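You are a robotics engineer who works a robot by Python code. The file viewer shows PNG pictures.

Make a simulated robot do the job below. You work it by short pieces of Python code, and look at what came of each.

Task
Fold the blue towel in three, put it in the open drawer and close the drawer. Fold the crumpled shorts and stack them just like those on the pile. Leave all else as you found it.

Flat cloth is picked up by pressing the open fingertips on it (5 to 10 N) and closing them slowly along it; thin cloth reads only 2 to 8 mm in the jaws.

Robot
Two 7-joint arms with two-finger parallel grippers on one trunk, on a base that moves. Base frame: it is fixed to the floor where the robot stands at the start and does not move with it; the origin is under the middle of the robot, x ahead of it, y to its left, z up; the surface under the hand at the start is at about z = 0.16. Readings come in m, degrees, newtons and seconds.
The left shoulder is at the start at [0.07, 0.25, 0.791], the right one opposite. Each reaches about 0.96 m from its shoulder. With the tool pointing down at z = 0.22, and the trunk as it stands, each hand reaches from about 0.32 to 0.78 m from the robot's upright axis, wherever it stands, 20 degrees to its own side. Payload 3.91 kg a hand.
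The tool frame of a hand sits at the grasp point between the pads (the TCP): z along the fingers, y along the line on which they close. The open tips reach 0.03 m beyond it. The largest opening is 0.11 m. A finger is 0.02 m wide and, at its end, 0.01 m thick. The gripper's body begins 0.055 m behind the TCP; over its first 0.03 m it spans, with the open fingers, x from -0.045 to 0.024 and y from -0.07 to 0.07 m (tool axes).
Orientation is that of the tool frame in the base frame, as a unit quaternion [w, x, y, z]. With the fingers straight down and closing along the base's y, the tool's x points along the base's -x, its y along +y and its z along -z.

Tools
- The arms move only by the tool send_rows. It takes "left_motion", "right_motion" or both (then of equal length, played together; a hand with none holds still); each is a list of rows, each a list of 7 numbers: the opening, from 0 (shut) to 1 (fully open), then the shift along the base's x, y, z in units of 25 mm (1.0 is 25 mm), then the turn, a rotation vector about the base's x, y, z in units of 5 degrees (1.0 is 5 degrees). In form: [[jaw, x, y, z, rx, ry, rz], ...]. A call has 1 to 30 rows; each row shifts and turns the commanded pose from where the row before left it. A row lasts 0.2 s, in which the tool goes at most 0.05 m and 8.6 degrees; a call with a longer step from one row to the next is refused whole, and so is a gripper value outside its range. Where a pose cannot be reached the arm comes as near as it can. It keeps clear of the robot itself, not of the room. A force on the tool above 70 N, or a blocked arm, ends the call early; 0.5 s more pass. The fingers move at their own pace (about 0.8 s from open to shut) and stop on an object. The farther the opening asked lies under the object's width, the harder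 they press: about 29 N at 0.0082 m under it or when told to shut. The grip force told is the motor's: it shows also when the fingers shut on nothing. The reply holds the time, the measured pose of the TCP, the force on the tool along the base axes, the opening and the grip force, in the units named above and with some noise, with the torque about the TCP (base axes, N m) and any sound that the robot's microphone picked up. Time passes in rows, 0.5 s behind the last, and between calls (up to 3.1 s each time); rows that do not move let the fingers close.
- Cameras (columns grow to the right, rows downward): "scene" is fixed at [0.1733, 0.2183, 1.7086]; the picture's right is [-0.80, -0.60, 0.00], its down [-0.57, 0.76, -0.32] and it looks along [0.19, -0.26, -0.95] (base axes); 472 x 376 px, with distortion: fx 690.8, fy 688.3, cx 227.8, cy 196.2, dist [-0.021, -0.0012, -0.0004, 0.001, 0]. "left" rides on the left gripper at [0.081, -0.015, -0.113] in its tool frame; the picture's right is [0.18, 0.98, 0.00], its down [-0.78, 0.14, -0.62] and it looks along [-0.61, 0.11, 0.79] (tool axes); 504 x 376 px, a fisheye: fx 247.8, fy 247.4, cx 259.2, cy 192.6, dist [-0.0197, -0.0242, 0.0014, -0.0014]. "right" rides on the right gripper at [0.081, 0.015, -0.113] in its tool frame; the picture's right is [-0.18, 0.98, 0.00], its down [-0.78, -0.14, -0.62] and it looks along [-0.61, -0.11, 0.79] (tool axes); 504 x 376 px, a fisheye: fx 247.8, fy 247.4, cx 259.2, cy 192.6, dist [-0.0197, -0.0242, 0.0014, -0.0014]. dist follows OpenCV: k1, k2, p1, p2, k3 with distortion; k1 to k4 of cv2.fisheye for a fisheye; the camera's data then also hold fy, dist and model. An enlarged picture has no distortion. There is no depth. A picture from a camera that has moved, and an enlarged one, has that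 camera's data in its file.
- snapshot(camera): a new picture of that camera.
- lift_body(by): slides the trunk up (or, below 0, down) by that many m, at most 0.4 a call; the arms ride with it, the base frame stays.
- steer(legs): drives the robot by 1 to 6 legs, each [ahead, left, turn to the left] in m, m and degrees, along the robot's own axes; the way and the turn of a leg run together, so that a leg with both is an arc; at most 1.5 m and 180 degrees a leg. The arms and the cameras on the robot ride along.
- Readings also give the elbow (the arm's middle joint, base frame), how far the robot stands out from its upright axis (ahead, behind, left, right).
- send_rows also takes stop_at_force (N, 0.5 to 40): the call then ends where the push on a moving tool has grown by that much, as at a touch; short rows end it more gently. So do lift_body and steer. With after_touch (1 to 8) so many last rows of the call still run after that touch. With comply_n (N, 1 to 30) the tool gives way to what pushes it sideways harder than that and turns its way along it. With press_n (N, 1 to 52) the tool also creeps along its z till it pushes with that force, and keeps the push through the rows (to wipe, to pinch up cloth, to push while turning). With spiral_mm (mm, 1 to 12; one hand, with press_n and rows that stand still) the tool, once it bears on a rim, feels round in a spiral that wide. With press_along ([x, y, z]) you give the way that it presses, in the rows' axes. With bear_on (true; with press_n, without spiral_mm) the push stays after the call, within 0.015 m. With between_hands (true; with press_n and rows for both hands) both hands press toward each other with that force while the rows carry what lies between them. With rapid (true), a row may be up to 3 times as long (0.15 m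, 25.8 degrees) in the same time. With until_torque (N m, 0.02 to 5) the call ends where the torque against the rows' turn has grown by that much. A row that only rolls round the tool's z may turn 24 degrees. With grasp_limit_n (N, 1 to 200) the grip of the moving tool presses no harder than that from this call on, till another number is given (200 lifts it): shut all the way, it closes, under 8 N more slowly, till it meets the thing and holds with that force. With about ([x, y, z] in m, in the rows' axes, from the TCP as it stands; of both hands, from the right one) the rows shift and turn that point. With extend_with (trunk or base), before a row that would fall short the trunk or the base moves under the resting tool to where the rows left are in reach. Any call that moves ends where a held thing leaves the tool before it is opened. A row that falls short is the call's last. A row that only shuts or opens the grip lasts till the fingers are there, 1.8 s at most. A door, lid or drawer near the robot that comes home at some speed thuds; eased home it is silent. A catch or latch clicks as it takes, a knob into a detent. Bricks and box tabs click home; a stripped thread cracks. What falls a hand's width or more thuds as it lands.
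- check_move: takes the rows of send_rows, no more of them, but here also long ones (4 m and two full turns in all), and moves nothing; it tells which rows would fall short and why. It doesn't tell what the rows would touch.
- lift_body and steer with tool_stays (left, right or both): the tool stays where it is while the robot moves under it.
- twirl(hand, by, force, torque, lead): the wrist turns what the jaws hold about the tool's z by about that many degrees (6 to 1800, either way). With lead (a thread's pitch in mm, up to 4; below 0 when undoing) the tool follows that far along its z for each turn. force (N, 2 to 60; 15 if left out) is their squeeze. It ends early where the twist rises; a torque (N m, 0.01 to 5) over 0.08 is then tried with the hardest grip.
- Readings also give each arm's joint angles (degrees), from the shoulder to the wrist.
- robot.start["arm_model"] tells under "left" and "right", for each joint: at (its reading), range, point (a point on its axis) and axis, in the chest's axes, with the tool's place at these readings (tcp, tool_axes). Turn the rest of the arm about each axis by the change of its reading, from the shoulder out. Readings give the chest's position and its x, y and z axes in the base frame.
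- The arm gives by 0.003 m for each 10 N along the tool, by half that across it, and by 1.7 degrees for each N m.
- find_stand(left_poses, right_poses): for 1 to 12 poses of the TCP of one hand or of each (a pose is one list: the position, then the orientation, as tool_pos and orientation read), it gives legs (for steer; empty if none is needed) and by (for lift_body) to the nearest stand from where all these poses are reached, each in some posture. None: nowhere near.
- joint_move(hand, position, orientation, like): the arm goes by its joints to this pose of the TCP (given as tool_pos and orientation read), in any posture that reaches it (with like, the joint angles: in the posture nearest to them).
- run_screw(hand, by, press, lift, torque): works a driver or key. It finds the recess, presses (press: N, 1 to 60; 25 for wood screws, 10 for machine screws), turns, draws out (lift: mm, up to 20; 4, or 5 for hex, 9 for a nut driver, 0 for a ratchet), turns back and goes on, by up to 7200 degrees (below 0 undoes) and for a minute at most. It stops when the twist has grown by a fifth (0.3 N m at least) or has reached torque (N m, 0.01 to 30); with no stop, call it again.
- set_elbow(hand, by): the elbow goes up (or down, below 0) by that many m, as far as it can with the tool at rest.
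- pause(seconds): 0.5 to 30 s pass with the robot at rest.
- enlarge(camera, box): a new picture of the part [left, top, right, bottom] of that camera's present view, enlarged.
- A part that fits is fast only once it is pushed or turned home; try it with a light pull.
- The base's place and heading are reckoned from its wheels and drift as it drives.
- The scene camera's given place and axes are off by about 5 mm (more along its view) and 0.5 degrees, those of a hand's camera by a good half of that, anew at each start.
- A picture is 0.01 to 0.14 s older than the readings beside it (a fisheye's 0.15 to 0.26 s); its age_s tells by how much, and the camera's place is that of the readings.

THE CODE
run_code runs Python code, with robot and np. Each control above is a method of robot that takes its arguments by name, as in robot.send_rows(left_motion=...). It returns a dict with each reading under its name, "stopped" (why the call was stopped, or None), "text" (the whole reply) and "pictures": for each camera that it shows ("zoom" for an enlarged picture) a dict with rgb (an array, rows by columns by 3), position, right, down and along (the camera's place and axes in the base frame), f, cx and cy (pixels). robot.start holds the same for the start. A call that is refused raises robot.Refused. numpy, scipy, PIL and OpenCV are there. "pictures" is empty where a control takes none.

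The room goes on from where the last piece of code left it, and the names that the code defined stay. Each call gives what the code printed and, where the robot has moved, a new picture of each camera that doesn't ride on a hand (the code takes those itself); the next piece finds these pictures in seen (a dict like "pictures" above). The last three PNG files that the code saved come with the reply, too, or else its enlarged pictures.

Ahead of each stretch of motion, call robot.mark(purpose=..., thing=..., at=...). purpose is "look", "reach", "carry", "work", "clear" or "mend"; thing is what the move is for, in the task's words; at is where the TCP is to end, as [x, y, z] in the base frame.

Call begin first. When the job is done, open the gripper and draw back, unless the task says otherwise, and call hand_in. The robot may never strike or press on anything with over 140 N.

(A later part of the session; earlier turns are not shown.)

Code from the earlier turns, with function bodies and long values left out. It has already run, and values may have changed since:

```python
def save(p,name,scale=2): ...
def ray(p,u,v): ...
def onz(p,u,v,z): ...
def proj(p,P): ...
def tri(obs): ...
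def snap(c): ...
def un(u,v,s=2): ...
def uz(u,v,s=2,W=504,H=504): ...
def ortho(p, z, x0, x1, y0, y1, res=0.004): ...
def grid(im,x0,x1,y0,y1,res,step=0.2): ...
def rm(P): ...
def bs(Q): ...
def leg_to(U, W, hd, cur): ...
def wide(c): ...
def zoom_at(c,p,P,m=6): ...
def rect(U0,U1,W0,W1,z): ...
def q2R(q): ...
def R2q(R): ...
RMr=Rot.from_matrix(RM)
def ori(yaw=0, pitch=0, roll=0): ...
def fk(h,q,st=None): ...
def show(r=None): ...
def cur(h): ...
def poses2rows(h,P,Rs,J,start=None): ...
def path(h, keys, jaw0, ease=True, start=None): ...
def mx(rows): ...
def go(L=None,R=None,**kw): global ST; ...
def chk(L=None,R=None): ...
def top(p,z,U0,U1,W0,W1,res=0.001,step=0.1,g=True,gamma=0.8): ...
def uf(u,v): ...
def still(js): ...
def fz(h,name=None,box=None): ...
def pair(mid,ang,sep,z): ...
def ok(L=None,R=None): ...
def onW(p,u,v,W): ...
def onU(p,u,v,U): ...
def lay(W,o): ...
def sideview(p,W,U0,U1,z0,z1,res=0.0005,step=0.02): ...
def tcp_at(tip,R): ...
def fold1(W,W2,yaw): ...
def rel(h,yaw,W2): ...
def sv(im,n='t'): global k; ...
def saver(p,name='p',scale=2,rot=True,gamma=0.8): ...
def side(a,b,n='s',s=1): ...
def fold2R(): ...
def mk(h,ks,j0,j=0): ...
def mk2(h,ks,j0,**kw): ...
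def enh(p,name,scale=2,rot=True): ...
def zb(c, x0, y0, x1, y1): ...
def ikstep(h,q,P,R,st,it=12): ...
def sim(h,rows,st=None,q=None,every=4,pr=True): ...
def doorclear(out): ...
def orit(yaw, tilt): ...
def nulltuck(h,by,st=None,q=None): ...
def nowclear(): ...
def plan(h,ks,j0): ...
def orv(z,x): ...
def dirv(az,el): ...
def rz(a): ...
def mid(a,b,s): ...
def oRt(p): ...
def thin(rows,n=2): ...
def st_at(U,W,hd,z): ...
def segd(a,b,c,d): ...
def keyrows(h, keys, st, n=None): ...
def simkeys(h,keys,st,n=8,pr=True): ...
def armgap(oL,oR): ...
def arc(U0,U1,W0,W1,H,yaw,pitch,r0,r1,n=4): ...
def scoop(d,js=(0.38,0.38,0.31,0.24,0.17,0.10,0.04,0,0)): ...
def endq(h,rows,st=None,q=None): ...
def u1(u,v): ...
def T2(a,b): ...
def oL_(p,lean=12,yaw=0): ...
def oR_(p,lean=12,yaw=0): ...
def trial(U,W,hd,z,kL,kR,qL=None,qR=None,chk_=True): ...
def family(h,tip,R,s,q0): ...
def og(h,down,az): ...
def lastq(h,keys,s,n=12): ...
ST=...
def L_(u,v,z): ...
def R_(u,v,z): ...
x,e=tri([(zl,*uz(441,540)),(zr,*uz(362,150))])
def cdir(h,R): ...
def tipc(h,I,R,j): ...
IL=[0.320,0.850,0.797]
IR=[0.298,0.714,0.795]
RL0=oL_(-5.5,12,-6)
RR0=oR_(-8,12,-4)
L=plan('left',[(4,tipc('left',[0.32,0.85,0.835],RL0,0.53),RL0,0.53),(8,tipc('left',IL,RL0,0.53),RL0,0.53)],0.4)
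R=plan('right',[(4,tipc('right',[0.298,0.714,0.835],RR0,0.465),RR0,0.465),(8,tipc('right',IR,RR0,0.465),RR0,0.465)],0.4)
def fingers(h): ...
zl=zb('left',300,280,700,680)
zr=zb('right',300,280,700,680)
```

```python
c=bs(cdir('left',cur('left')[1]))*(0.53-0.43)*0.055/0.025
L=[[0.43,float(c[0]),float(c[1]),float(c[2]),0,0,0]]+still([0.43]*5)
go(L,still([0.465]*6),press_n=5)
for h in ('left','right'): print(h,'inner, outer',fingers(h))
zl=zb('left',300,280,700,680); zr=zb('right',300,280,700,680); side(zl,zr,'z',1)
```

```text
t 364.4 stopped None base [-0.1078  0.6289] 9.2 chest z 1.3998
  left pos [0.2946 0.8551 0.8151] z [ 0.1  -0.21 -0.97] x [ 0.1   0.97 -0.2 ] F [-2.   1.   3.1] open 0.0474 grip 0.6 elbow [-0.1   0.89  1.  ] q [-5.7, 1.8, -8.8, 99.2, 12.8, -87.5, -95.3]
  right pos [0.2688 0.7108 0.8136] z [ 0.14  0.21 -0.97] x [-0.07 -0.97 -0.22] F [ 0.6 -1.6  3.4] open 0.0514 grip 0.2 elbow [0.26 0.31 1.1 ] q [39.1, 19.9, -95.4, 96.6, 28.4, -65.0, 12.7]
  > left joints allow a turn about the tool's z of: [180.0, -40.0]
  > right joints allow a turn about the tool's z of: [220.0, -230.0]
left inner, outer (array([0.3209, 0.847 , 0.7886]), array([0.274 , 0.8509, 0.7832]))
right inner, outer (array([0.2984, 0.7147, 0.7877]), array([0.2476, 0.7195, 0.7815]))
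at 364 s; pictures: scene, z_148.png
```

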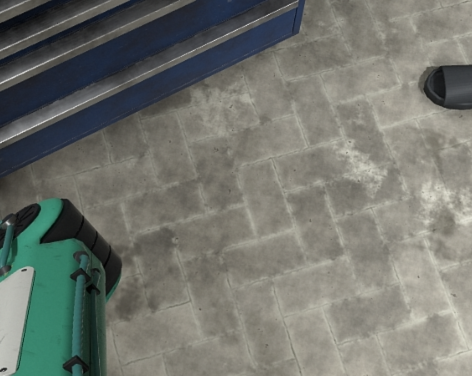

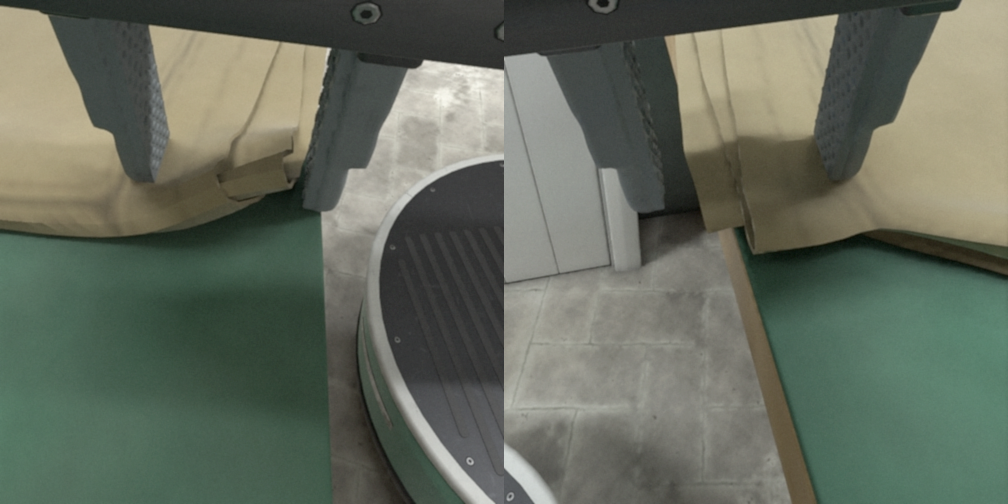

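```python
IL=fingers('left')[0]; IR=fingers('right')[0]
jl=[0.37,0.30,0.23,0.16,0.10,0.05,0,0]; pl_=[-6.5,-8,-10,-12,-14,-15,-15,-15]
jr=[0.39,0.31,0.24,0.17,0.10,0.05,0,0]; pr_=[-7,-6,-7,-10,-13,-15,-15,-15]
L=path('left',[(i+1,tcp_at(tipc('left',IL,oL_(p,12,-6),max(j,0.07)),oL_(p,12,-6)),oL_(p,12,-6),j) for i,(j,p) in enumerate(zip(jl,pl_))],0.43,ease=False)
R=path('right',[(i+1,tcp_at(tipc('right',IR,oR_(p,12,-4),max(j,0.07)),oR_(p,12,-4)),oR_(p,12,-4),j) for i,(j,p) in enumerate(zip(jr,pr_))],0.465,ease=False)
print(np.round(L,2)); print(np.round(R,2))
if ok(L,R):
    go(L,R,press_n=4)
    for h in ('left','right'): print(h,'inner, outer',fingers(h))
    zl=zb('left',300,280,700,680); zr=zb('right',300,280,700,680); saver(zl,'zl'); saver(zr,'zr')
```

```text
[[ 0.37  0.1  -0.06 -0.   -0.08 -0.17  0.04]
 [ 0.3   0.11 -0.07 -0.   -0.12 -0.27  0.06]
 [ 0.23  0.1  -0.06  0.   -0.16 -0.36  0.08]
 [ 0.16  0.1  -0.06  0.01 -0.16 -0.36  0.08]
 [ 0.1   0.08 -0.05  0.01 -0.16 -0.36  0.08]
 [ 0.05  0.04 -0.02  0.01 -0.08 -0.18  0.04]
 [ 0.    0.    0.    0.   -0.   -0.    0.  ]
 [ 0.    0.    0.    0.    0.    0.    0.  ]]
[[ 0.39  0.17 -0.08  0.04  0.02  0.19 -0.  ]
 [ 0.31  0.17 -0.1   0.03  0.08  0.18  0.04]
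 [ 0.24  0.12 -0.06  0.   -0.08 -0.18 -0.04]
 [ 0.17  0.08 -0.05 -0.01 -0.24 -0.54 -0.12]
 [ 0.1   0.08 -0.05  0.   -0.24 -0.54 -0.12]
 [ 0.05  0.02 -0.01 -0.   -0.16 -0.36 -0.08]
 [ 0.    0.    0.    0.   -0.    0.   -0.  ]
 [ 0.    0.    0.    0.    0.    0.    0.  ]]
L 8 (0.0031, 2.0)
R 8 (0.0049, 3.0)
every row is in reach
t 371.0 stopped None base [-0.1078  0.6289] 9.2 chest z 1.3995
  left pos [0.3089 0.8523 0.8168] z [ 0.25 -0.2  -0.95] x [ 0.1   0.98 -0.18] F [-3.1 -0.3  3.4] open 0.0078 grip 11.7 elbow [-0.11  0.89  1.  ] q [-7.8, 1.6, -8.7, 100.5, 12.4, -77.7, -95.5]
  right pos [0.2853 0.7102 0.8175] z [ 0.26  0.2  -0.95] x [-0.07 -0.97 -0.22] F [-1.8 -0.6  3.9] open 0.0074 grip 5.8 elbow [0.25 0.32 1.1 ] q [38.6, 19.7, -95.5, 96.8, 20.4, -67.1, 16.4]
  > left joints allow a turn about the tool's z of: [200.0, -30.0]
  > right joints allow a turn about the tool's z of: [210.0, -240.0]
left inner, outer (array([0.3203, 0.846 , 0.7895]), array([0.3128, 0.8464, 0.7874]))
right inner, outer (array([0.2966, 0.7157, 0.79  ]), array([0.2895, 0.7166, 0.7883]))
at 371 s; pictures: scene, zl_149.png, zr_150.png
```

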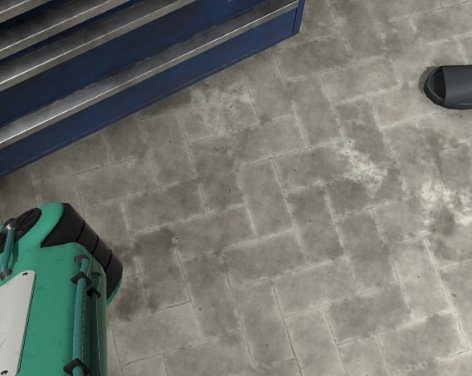

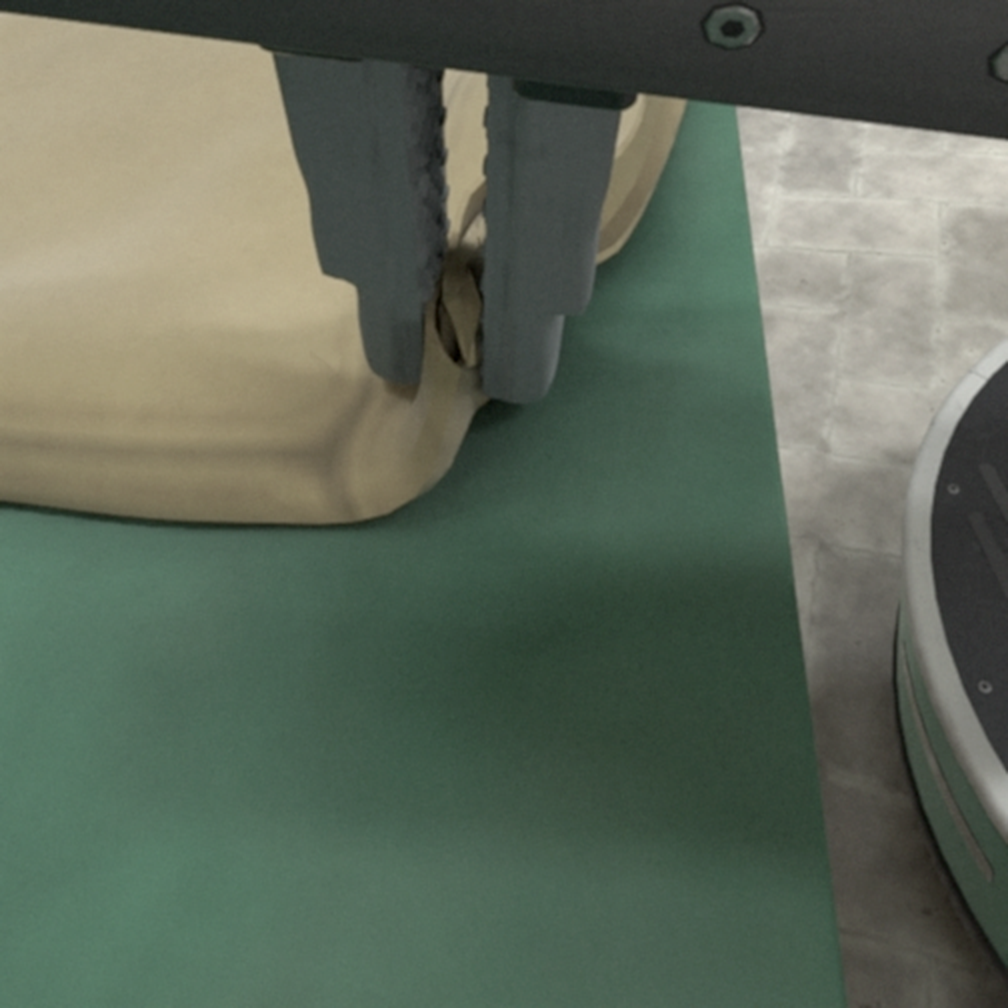

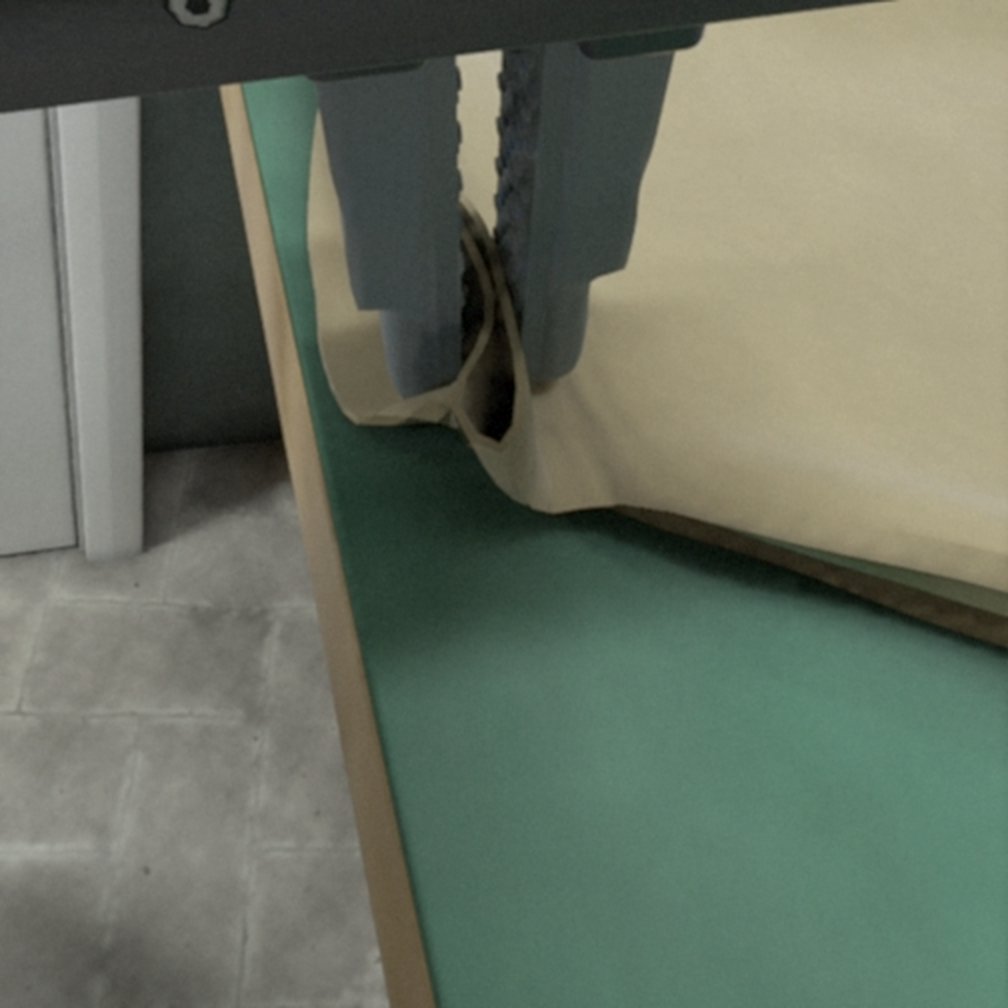

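```python
zr=zb('right',430,380,570,520); enh(zr,'zr')
zl=zb('left',420,350,600,530); enh(zl,'zl')
```

```text
at 371 s; pictures: zr_151.png, zl_152.png
```

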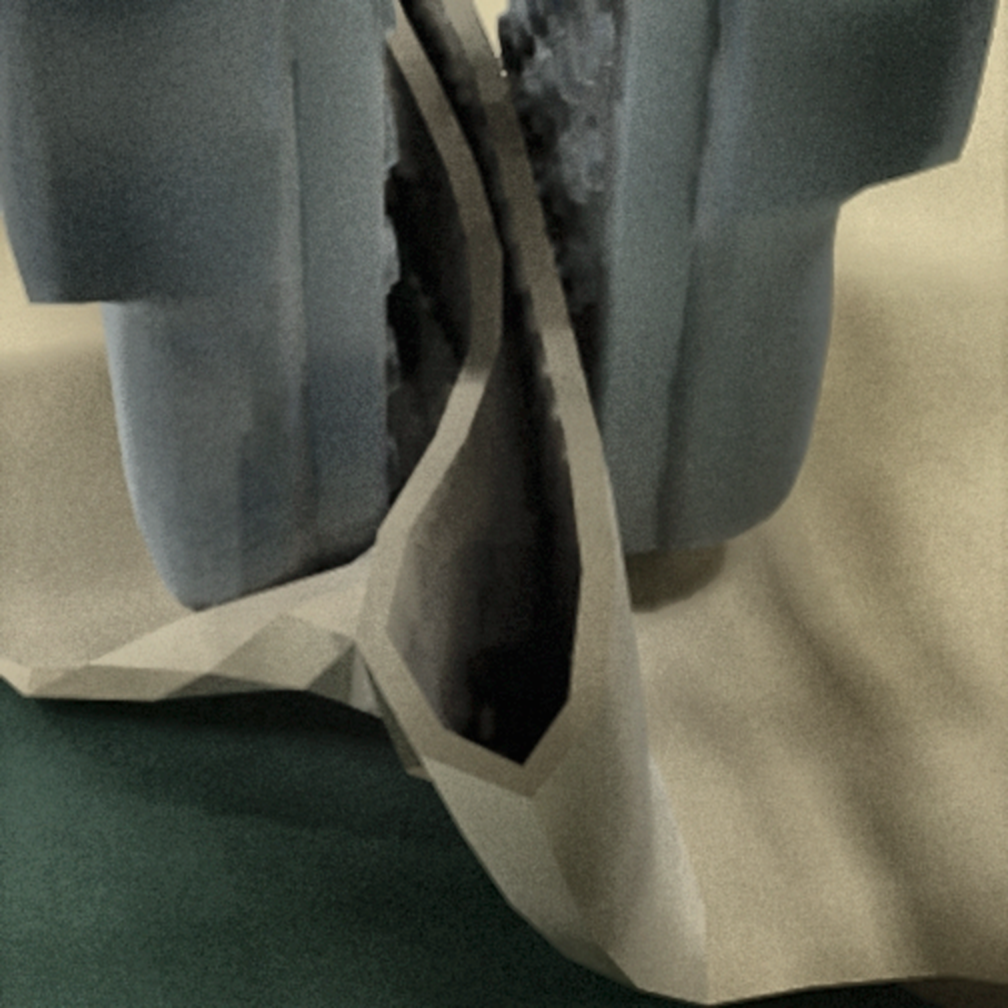

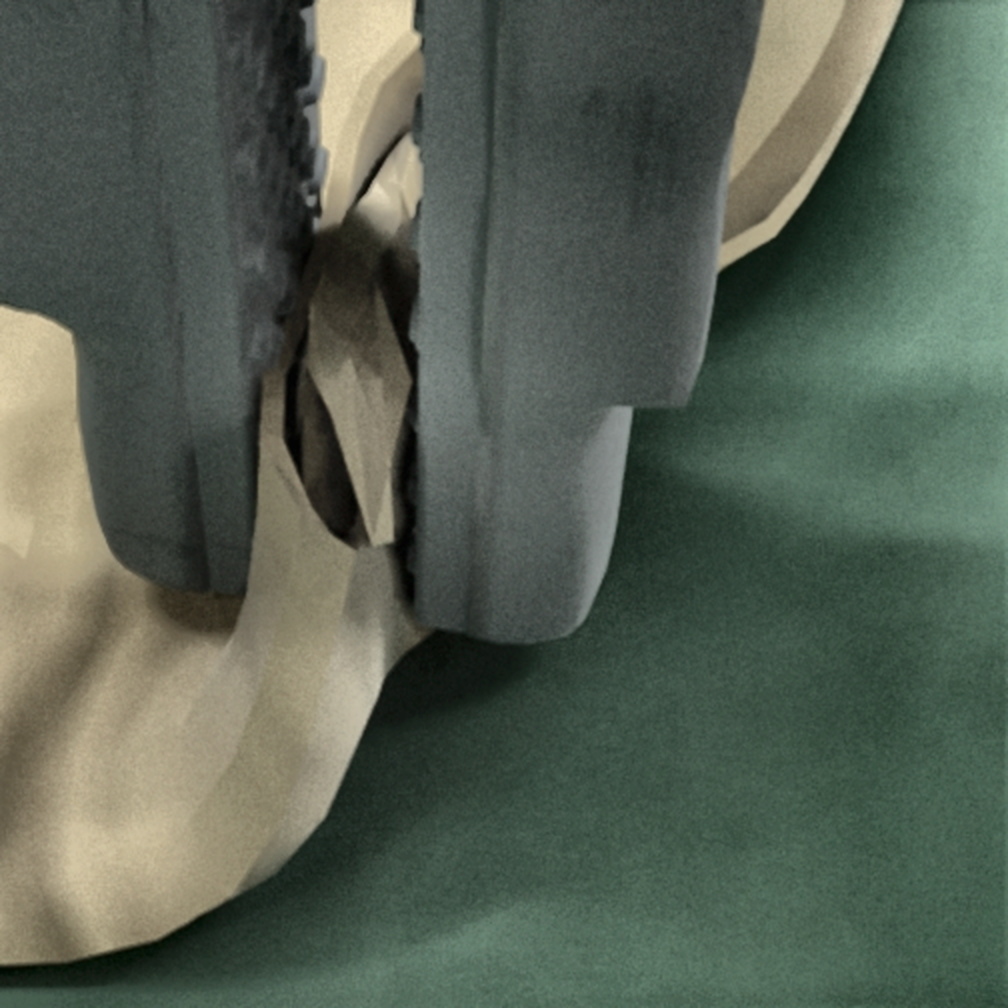

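```python
robot.mark(purpose='work',thing='shorts',at=[float(x) for x in bs([0.76,0.75,0.835])])
L=plan('left',[(6,[0.322,0.846,0.835],oL_(-18,12,-6),0)],0); R=plan('right',[(6,[0.300,0.716,0.835],oR_(-18,12,-4),0)],0)
if ok(L,R):
    go(L,R)
    zl=zb('left',300,280,700,680); zr=zb('right',300,280,700,680); saver(zl,'zl'); saver(zr,'zr')
```

```text
L 6 (0.0111, 0.54)
R 6 (0.011, 0.51)
every row is in reach
t 372.7 stopped None base [-0.1077  0.629 ] 9.2 chest z 1.3995
  left pos [0.3129 0.8528 0.862 ] z [ 0.31 -0.2  -0.93] x [ 0.1   0.98 -0.17] F [-0.2 -0.6 -0.3] open 0.007 grip 10.2 elbow [-0.12  0.89  1.  ] q [-8.8, 1.5, -8.7, 107.9, 11.6, -80.4, -94.5]
  right pos [0.2921 0.7089 0.8614] z [ 0.31  0.2  -0.93] x [-0.07 -0.97 -0.23] F [ 1.2 -1.  -0.3] open 0.0067 grip 2.7 elbow [0.26 0.31 1.11] q [40.3, 21.1, -94.2, 103.5, 18.6, -72.9, 17.6]
  > left joints allow a turn about the tool's z of: [200.0, -30.0]
  > right joints allow a turn about the tool's z of: [210.0, -240.0]
at 373 s; pictures: scene, zl_153.png, zr_154.png
```

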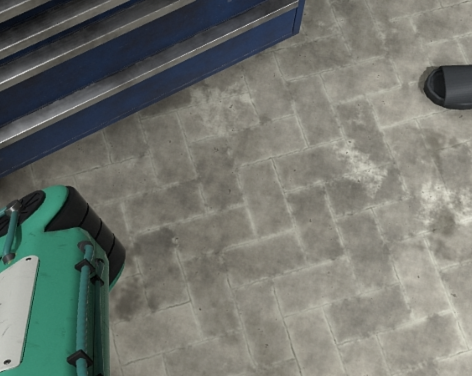

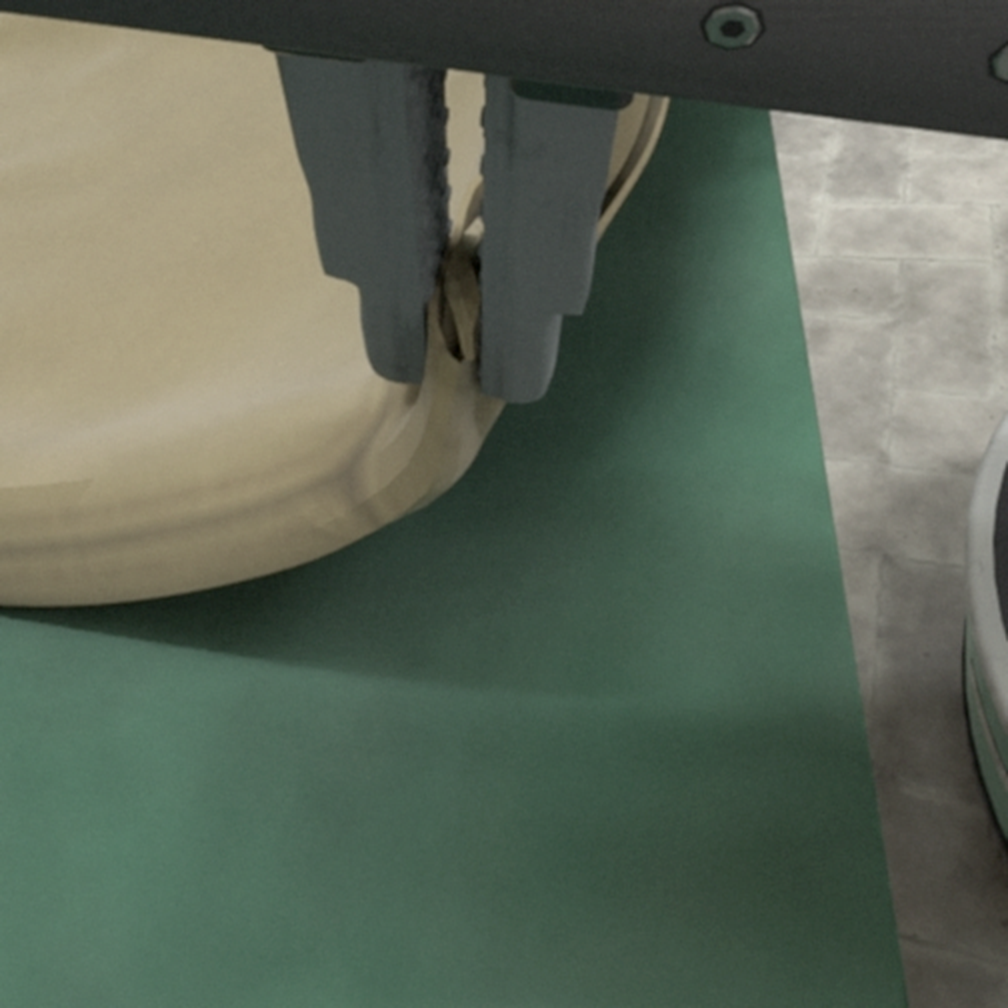

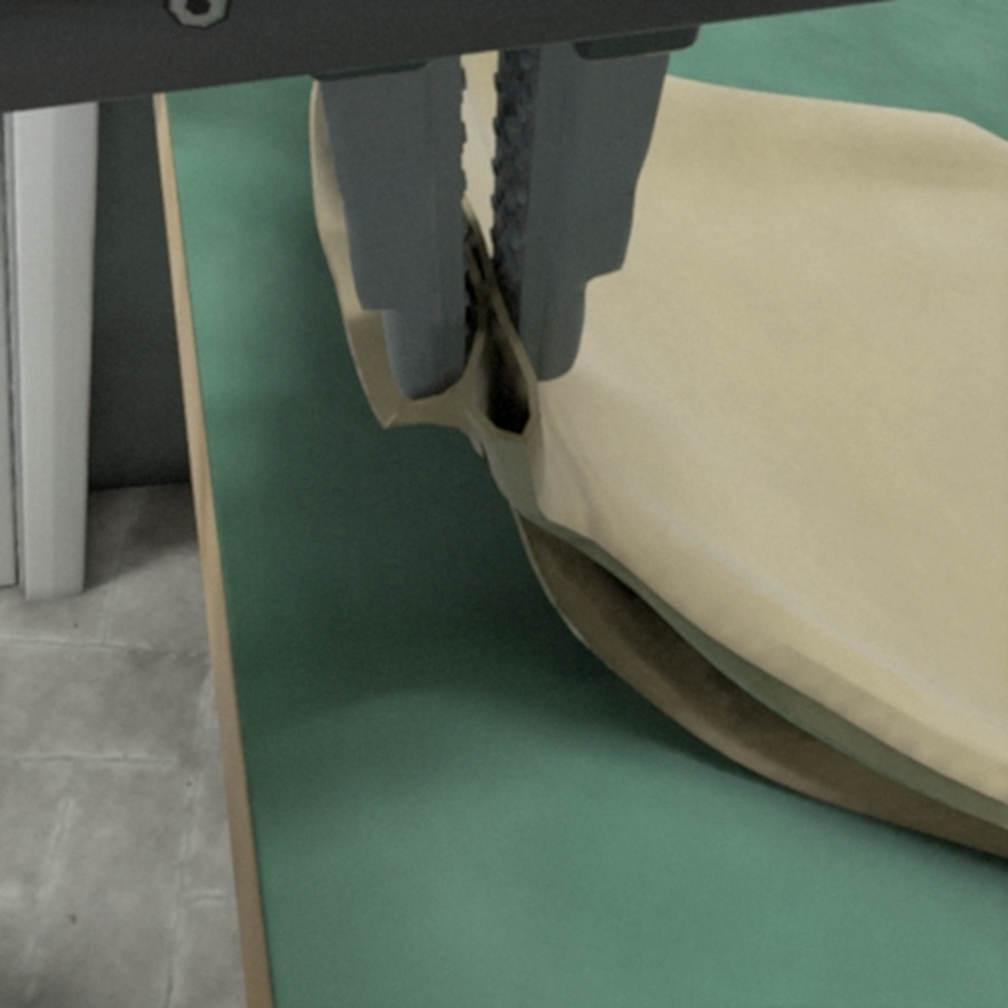

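```python
L=plan('left',[(4,[0.352,0.843,0.895],oL_(-18,12,-5),0),(9,[0.41,0.838,0.945],oL_(-16,12,-5),0)],0)
R=plan('right',[(4,[0.333,0.713,0.897],oR_(-18,12,-5),0),(9,[0.397,0.707,0.95],oR_(-16,12,-5),0)],0)
print(doorclear(sim('left',L,every=9)))
if ok(L,R):
    go(L,R)
    pl=snap('left'); pr=snap('right'); side(pl,pr,'s',1)
    zl=zb('left',300,280,700,680); zr=zb('right',300,280,700,680); side(zl,zr,'z',1)
```

```text
left 9 elbow [0.01 0.88 1.01] wrist [0.35 0.88 1.15] [   9.   -2.   -9.  107.   11. -100.  -90.] 0.0001
(np.float64(0.241), np.float64(0.184))
L 9 (0.0224, 0.4)
R 9 (0.0234, 0.4)
every row is in reach
t 374.9 stopped None base [-0.1078  0.6289] 9.2 chest z 1.4002
  left pos [0.402  0.8439 0.9731] z [ 0.28 -0.2  -0.94] x [ 0.08  0.98 -0.19] F [-0.5 -0.3 -0.5] open 0.007 grip 9.9 elbow [0.   0.88 1.01] q [8.5, -1.8, -9.4, 107.5, 11.1, -99.4, -88.8]
  right pos [0.3889 0.701  0.9786] z [ 0.27  0.2  -0.94] x [-0.09 -0.97 -0.24] F [ 0.9 -0.9 -0.3] open 0.0067 grip 3.3 elbow [0.32 0.29 1.17] q [52.1, 24.8, -84.6, 107.3, 37.6, -77.8, 8.8]
  > left joints allow a turn about the tool's z of: [180.0, -20.0]
  > right joints allow a turn about the tool's z of: [220.0, -230.0]
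at 375 s; pictures: scene, s_155.png, z_156.png
```

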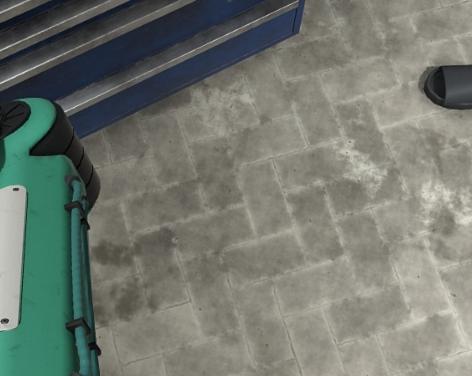

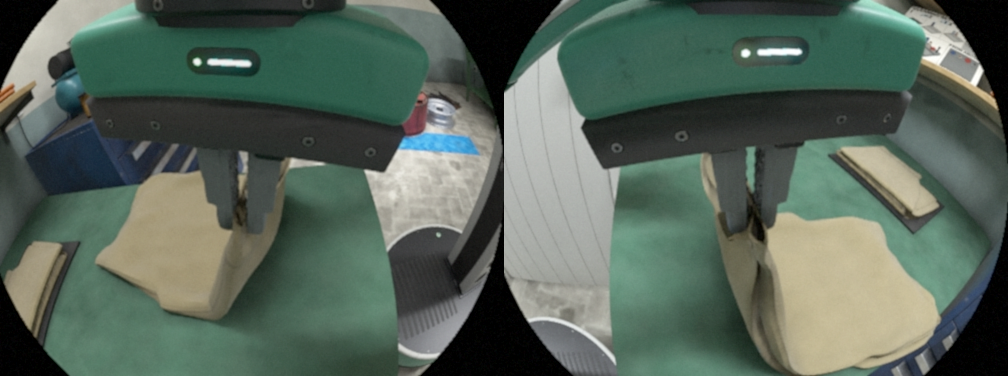

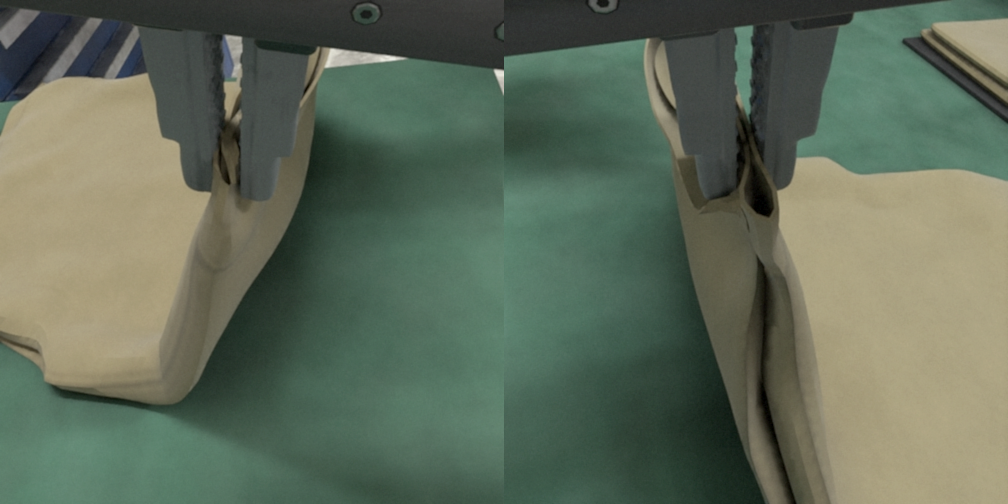

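```python
lg=leg_to(0.148,0.607,ST['robot x, y, heading'][2],ST['robot x, y, heading']); print(lg)
ST=robot.steer(legs=[lg]); show(); print(nowclear())
pl=snap('left'); pr=snap('right'); saver(pl,'l'); saver(pr,'r')
sv(np.hstack([top(wide('left'),0.79,0.35,1.0,0.5,1.15,0.0012,0.05),top(wide('right'),0.79,0.35,1.0,0.5,1.15,0.0012,0.05)]),'top')
```

```text
[0.24903038583975734, -0.06253590411538539, 0.0]
t 377.8 stopped None base [0.1507 0.6042] 8.8 chest z 1.4002
  left pos [0.6579 0.8168 0.9733] z [ 0.28 -0.2  -0.94] x [ 0.08  0.98 -0.19] F [-0.5 -0.  -0.1] open 0.007 grip 9.7 elbow [0.26 0.86 1.01] q [8.6, -1.9, -9.4, 107.5, 11.1, -99.4, -88.8]
  right pos [0.644  0.6743 0.9784] z [ 0.28  0.2  -0.94] x [-0.09 -0.97 -0.24] F [ 1.1 -0.7 -0.3] open 0.0067 grip 3.2 elbow [0.57 0.27 1.17] q [52.0, 24.8, -84.6, 107.3, 37.5, -77.7, 8.8]
(np.float64(0.267), np.float64(0.224))
at 378 s; pictures: scene, l_157.png, r_158.png, top_159.png
```

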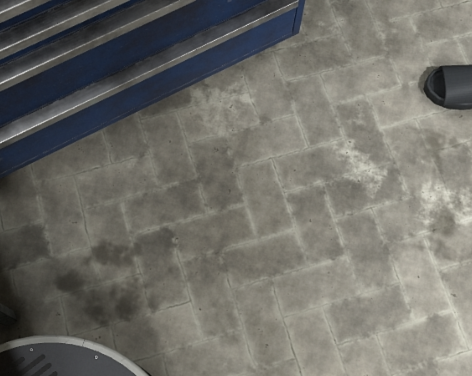

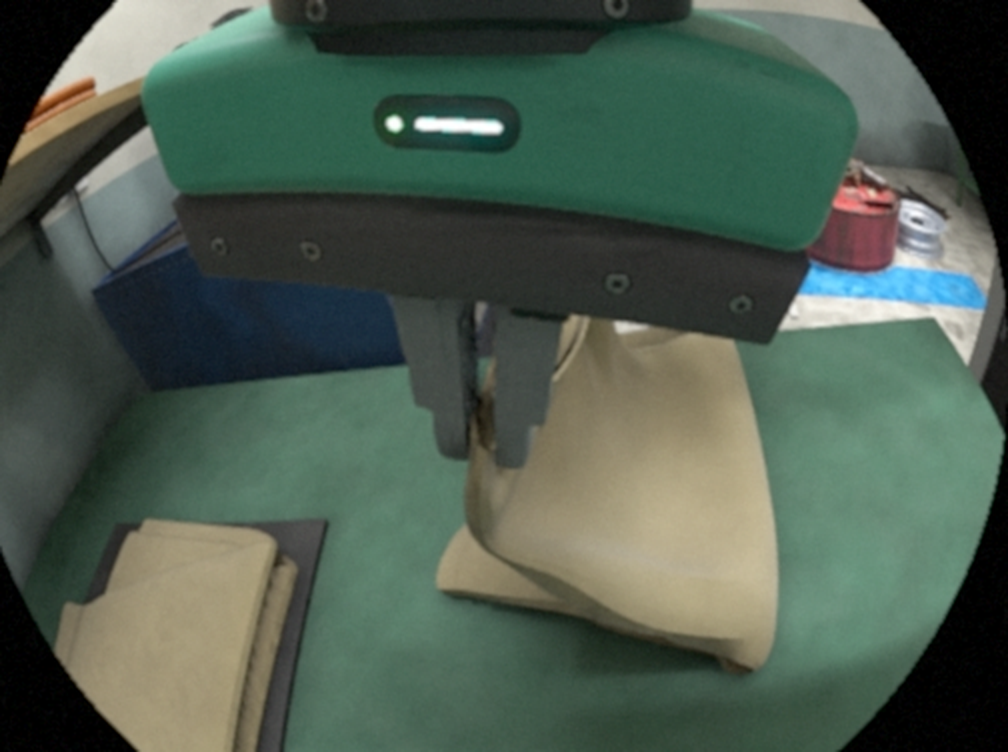

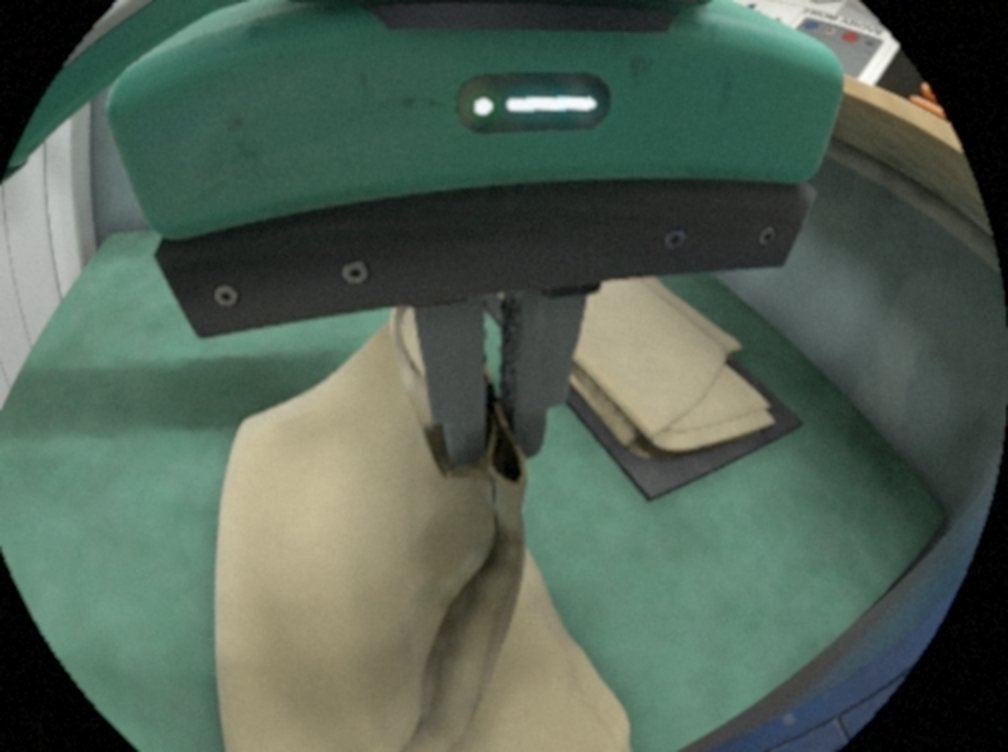

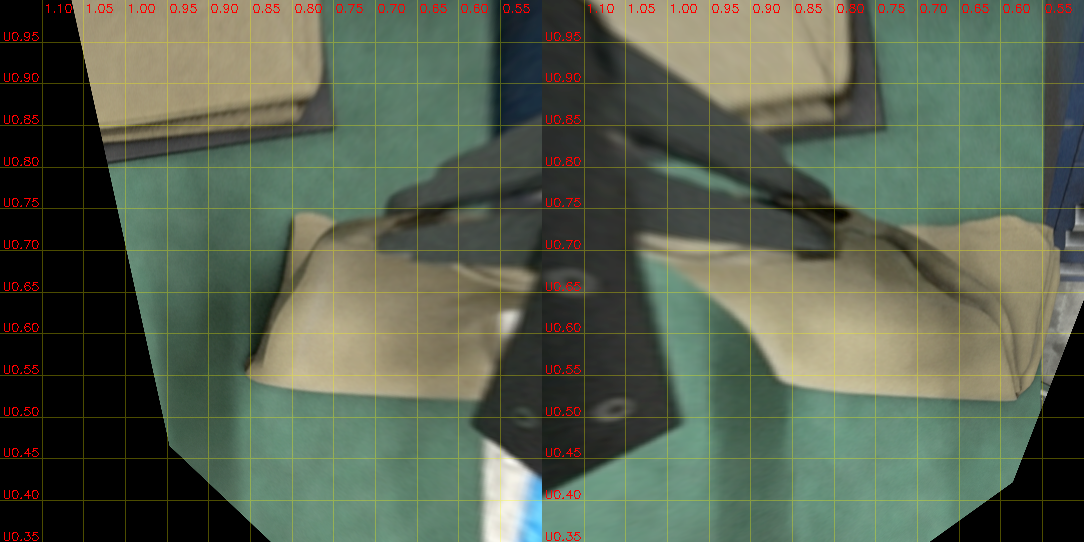

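```python
def campos(h,tip,R):
    M=(RMr.inv()*R).as_matrix(); return np.array(tip)-0.03*M[:,2]+M@np.array([0.081,-0.015 if h=='left' else 0.015,-0.113])
kL=[(5,[0.722,0.809,0.895],oL_(-4,14,-5),0),(11,[0.762,0.805,0.815],oL_(8,15,-5),0)]
kR=[(5,[0.712,0.678,0.898],oR_(-4,10,-7),0),(11,[0.755,0.674,0.817],oR_(8,8,-10),0)]
print([campos('right',k_[1],k_[2]).round(3) for k_ in kR])
L=plan('left',kL,0); R=plan('right',kR,0)
a=sim('left',L,every=11); b=sim('right',R,every=11)
if ok(L,R):
    go(L,R)
    pl=snap('left'); pr=snap('right'); saver(pl,'l'); saver(pr,'r')
    sv(np.hstack([top(wide('left'),0.795,0.45,0.95,0.5,1.0,0.001,0.05),top(wide('right'),0.795,0.45,0.95,0.5,1.0,0.001,0.05)]),'top')
```

```text
[array([0.677, 0.576, 1.023]), array([0.746, 0.577, 0.95 ])]
  left 11 elbow [0.42 0.86 1.08] wrist [0.79 0.86 1.03] [ 34.  -5.  -8.  50.  16. -93. -96.] 0.0
  right 11 elbow [0.58 0.36 1.16] wrist [0.78 0.64 1.03] [ 52.  11. -80.  57.  69. -70. -28.] 0.0
L 11 (0.0208, 2.44)
R 11 (0.0219, 2.47)
every row is in reach
t 380.5 stopped None base [0.1506 0.6042] 8.8 chest z 1.4004
  left pos [0.7662 0.8126 0.8432] z [-0.14 -0.26 -0.96] x [ 0.09  0.96 -0.27] F [-0.6  0.4 -0.3] open 0.007 grip 9.7 elbow [0.42 0.86 1.08] q [33.8, -4.6, -8.3, 50.9, 16.0, -92.6, -95.8]
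  right pos [0.7587 0.6699 0.8462] z [-0.14  0.14 -0.98] x [-0.17 -0.98 -0.12] F [0.3 0.  0. ] open 0.0067 grip 3.3 elbow [0.57 0.36 1.16] q [51.4, 11.0, -78.4, 57.3, 67.6, -70.6, -27.8]
  > left joints allow a turn about the tool's z of: [90.0, -110.0]
  > right joints allow a turn about the tool's z of: [210.0, -140.0]
at 381 s; pictures: scene, l_160.png, r_161.png, top_162.png
```

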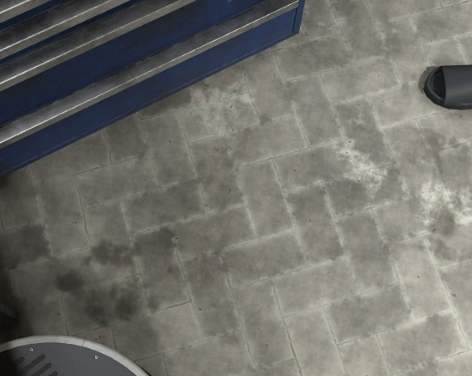

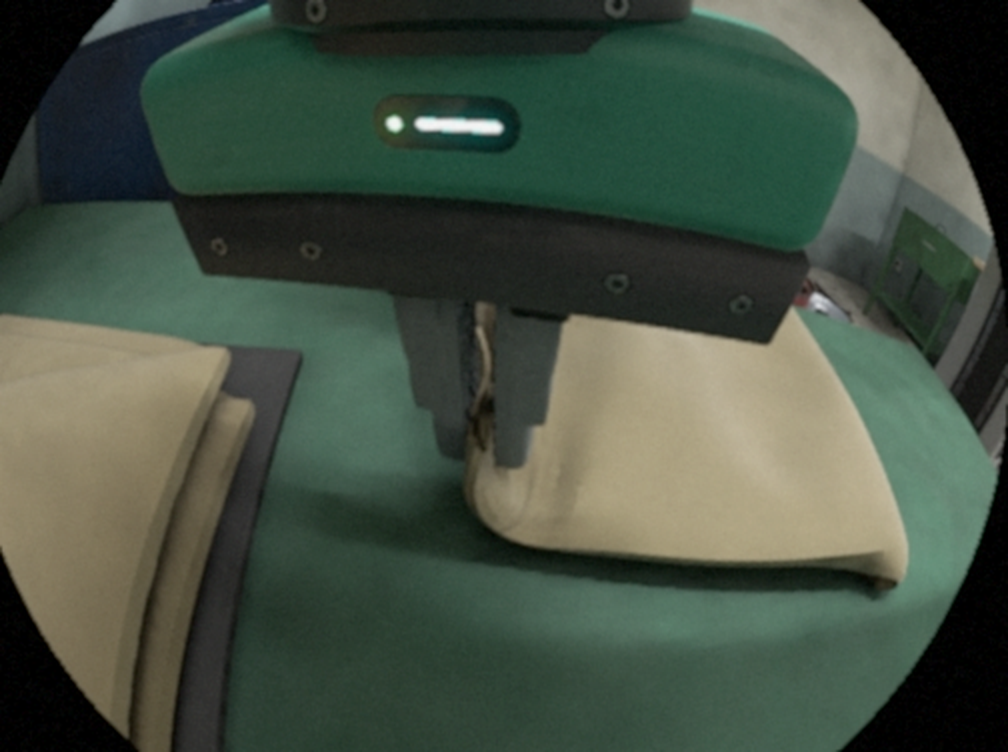

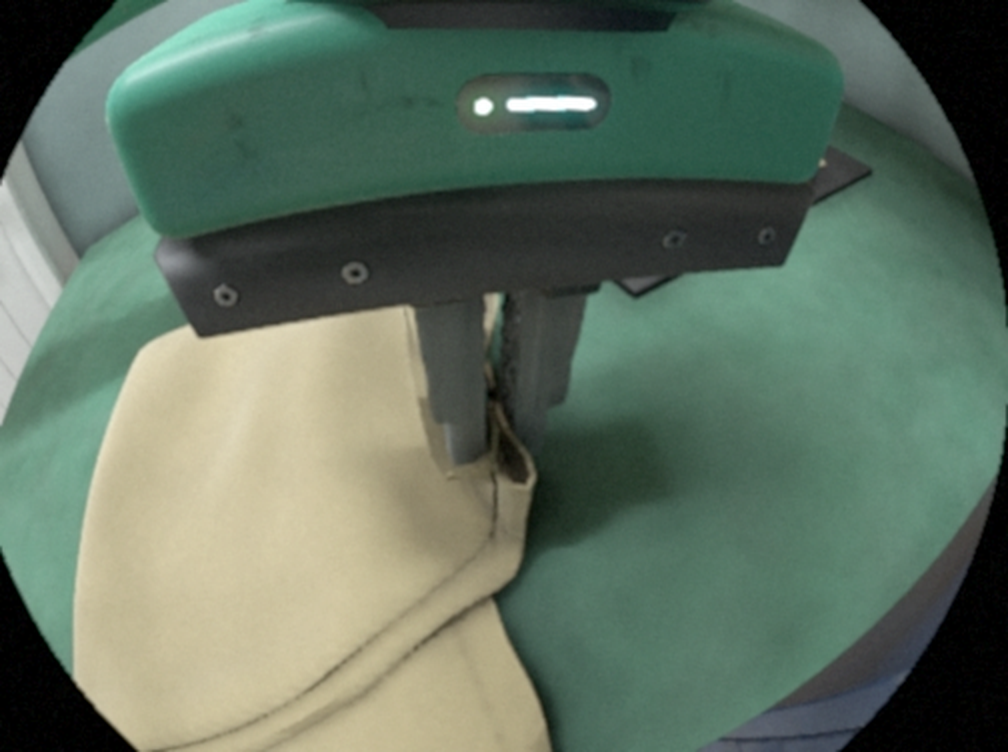

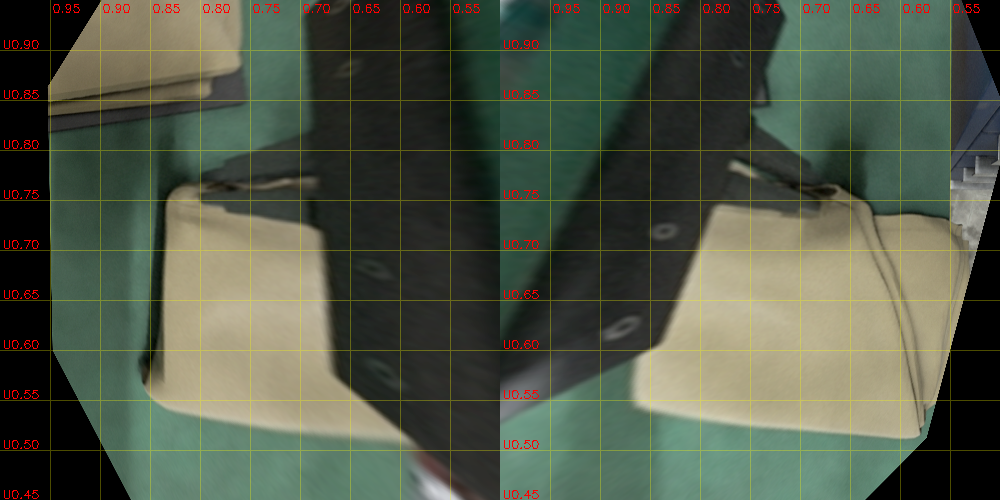

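```python
kL=[(2,[0.769,0.805,0.802],oL_(8,14,-5),0),(7,[0.803,0.802,0.797],oL_(-6,13,-5),0.2),(9,[0.808,0.802,0.82],oL_(-10,13,-5),0.2),(16,[0.70,0.83,0.92],oL_(-20,8,-5),0.35)]
kR=[(2,[0.762,0.673,0.803],oR_(8,8,-10),0),(7,[0.802,0.670,0.796],oR_(-8,8,-10),0.2),(9,[0.812,0.670,0.815],oR_(-12,8,-10),0.2),(16,[0.69,0.655,0.92],oR_(-20,6,-5),0.35)]
print([campos('right',k_[1],k_[2]).round(3) for k_ in kR])
L=plan('left',kL,0); R=plan('right',kR,0)
a=sim('left',L,every=8); b=sim('right',R,every=8)
if ok(L,R):
    go(L,R)
    pl=snap('left'); pr=snap('right'); saver(pl,'l'); saver(pr,'r')
    sv(np.hstack([top(wide('left'),0.797,0.45,0.95,0.5,1.0,0.001,0.05),top(wide('right'),0.797,0.45,0.95,0.5,1.0,0.001,0.05)]),'top')
```

```text
[array([0.753, 0.576, 0.936]), array([0.754, 0.574, 0.922]), array([0.754, 0.575, 0.937]), array([0.62 , 0.563, 1.038])]
  left 8 elbow [0.41 0.86 1.07] wrist [0.77 0.85 1.02] [ 31.  -5.  -9.  55.  13. -77. -95.] 0.0
  left 16 elbow [0.27 0.87 1.01] wrist [0.62 0.86 1.13] [ 10.  -0. -11. 102.   9. -91. -90.] 0.0
  right 8 elbow [0.58 0.35 1.16] wrist [0.77 0.64 1.02] [ 51.  12. -82.  59.  52. -58. -18.] 0.0
  right 16 elbow [0.58 0.27 1.18] wrist [0.61 0.63 1.13] [ 53.  25. -87. 102.  34. -78.   6.] 0.0
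L 16 (0.0306, 2.81)
R 16 (0.0333, 3.2)
every row is in reach
t 385.1 stopped None base [0.1506 0.6042] 8.8 chest z 1.4001
  left pos [0.6898 0.8345 0.9475] z [ 0.34 -0.13 -0.93] x [ 0.08  0.99 -0.11] F [-0.3  0.3  0.1] open 0.0396 grip 0.1 elbow [0.27 0.87 1.01] q [10.2, -0.1, -10.6, 101.4, 8.3, -91.0, -90.0]
  right pos [0.6805 0.6513 0.9483] z [ 0.34  0.1  -0.93] x [-0.09 -0.99 -0.13] F [ 1.3 -1.3 -0.4] open 0.0389 grip 0.1 elbow [0.58 0.27 1.18] q [53.4, 24.6, -87.9, 101.3, 34.2, -77.6, 6.7]
  > left joints allow a turn about the tool's z of: [180.0, -30.0]
  > right joints allow a turn about the tool's z of: [220.0, -220.0]
at 385 s; pictures: scene, l_163.png, r_164.png, top_165.png
```

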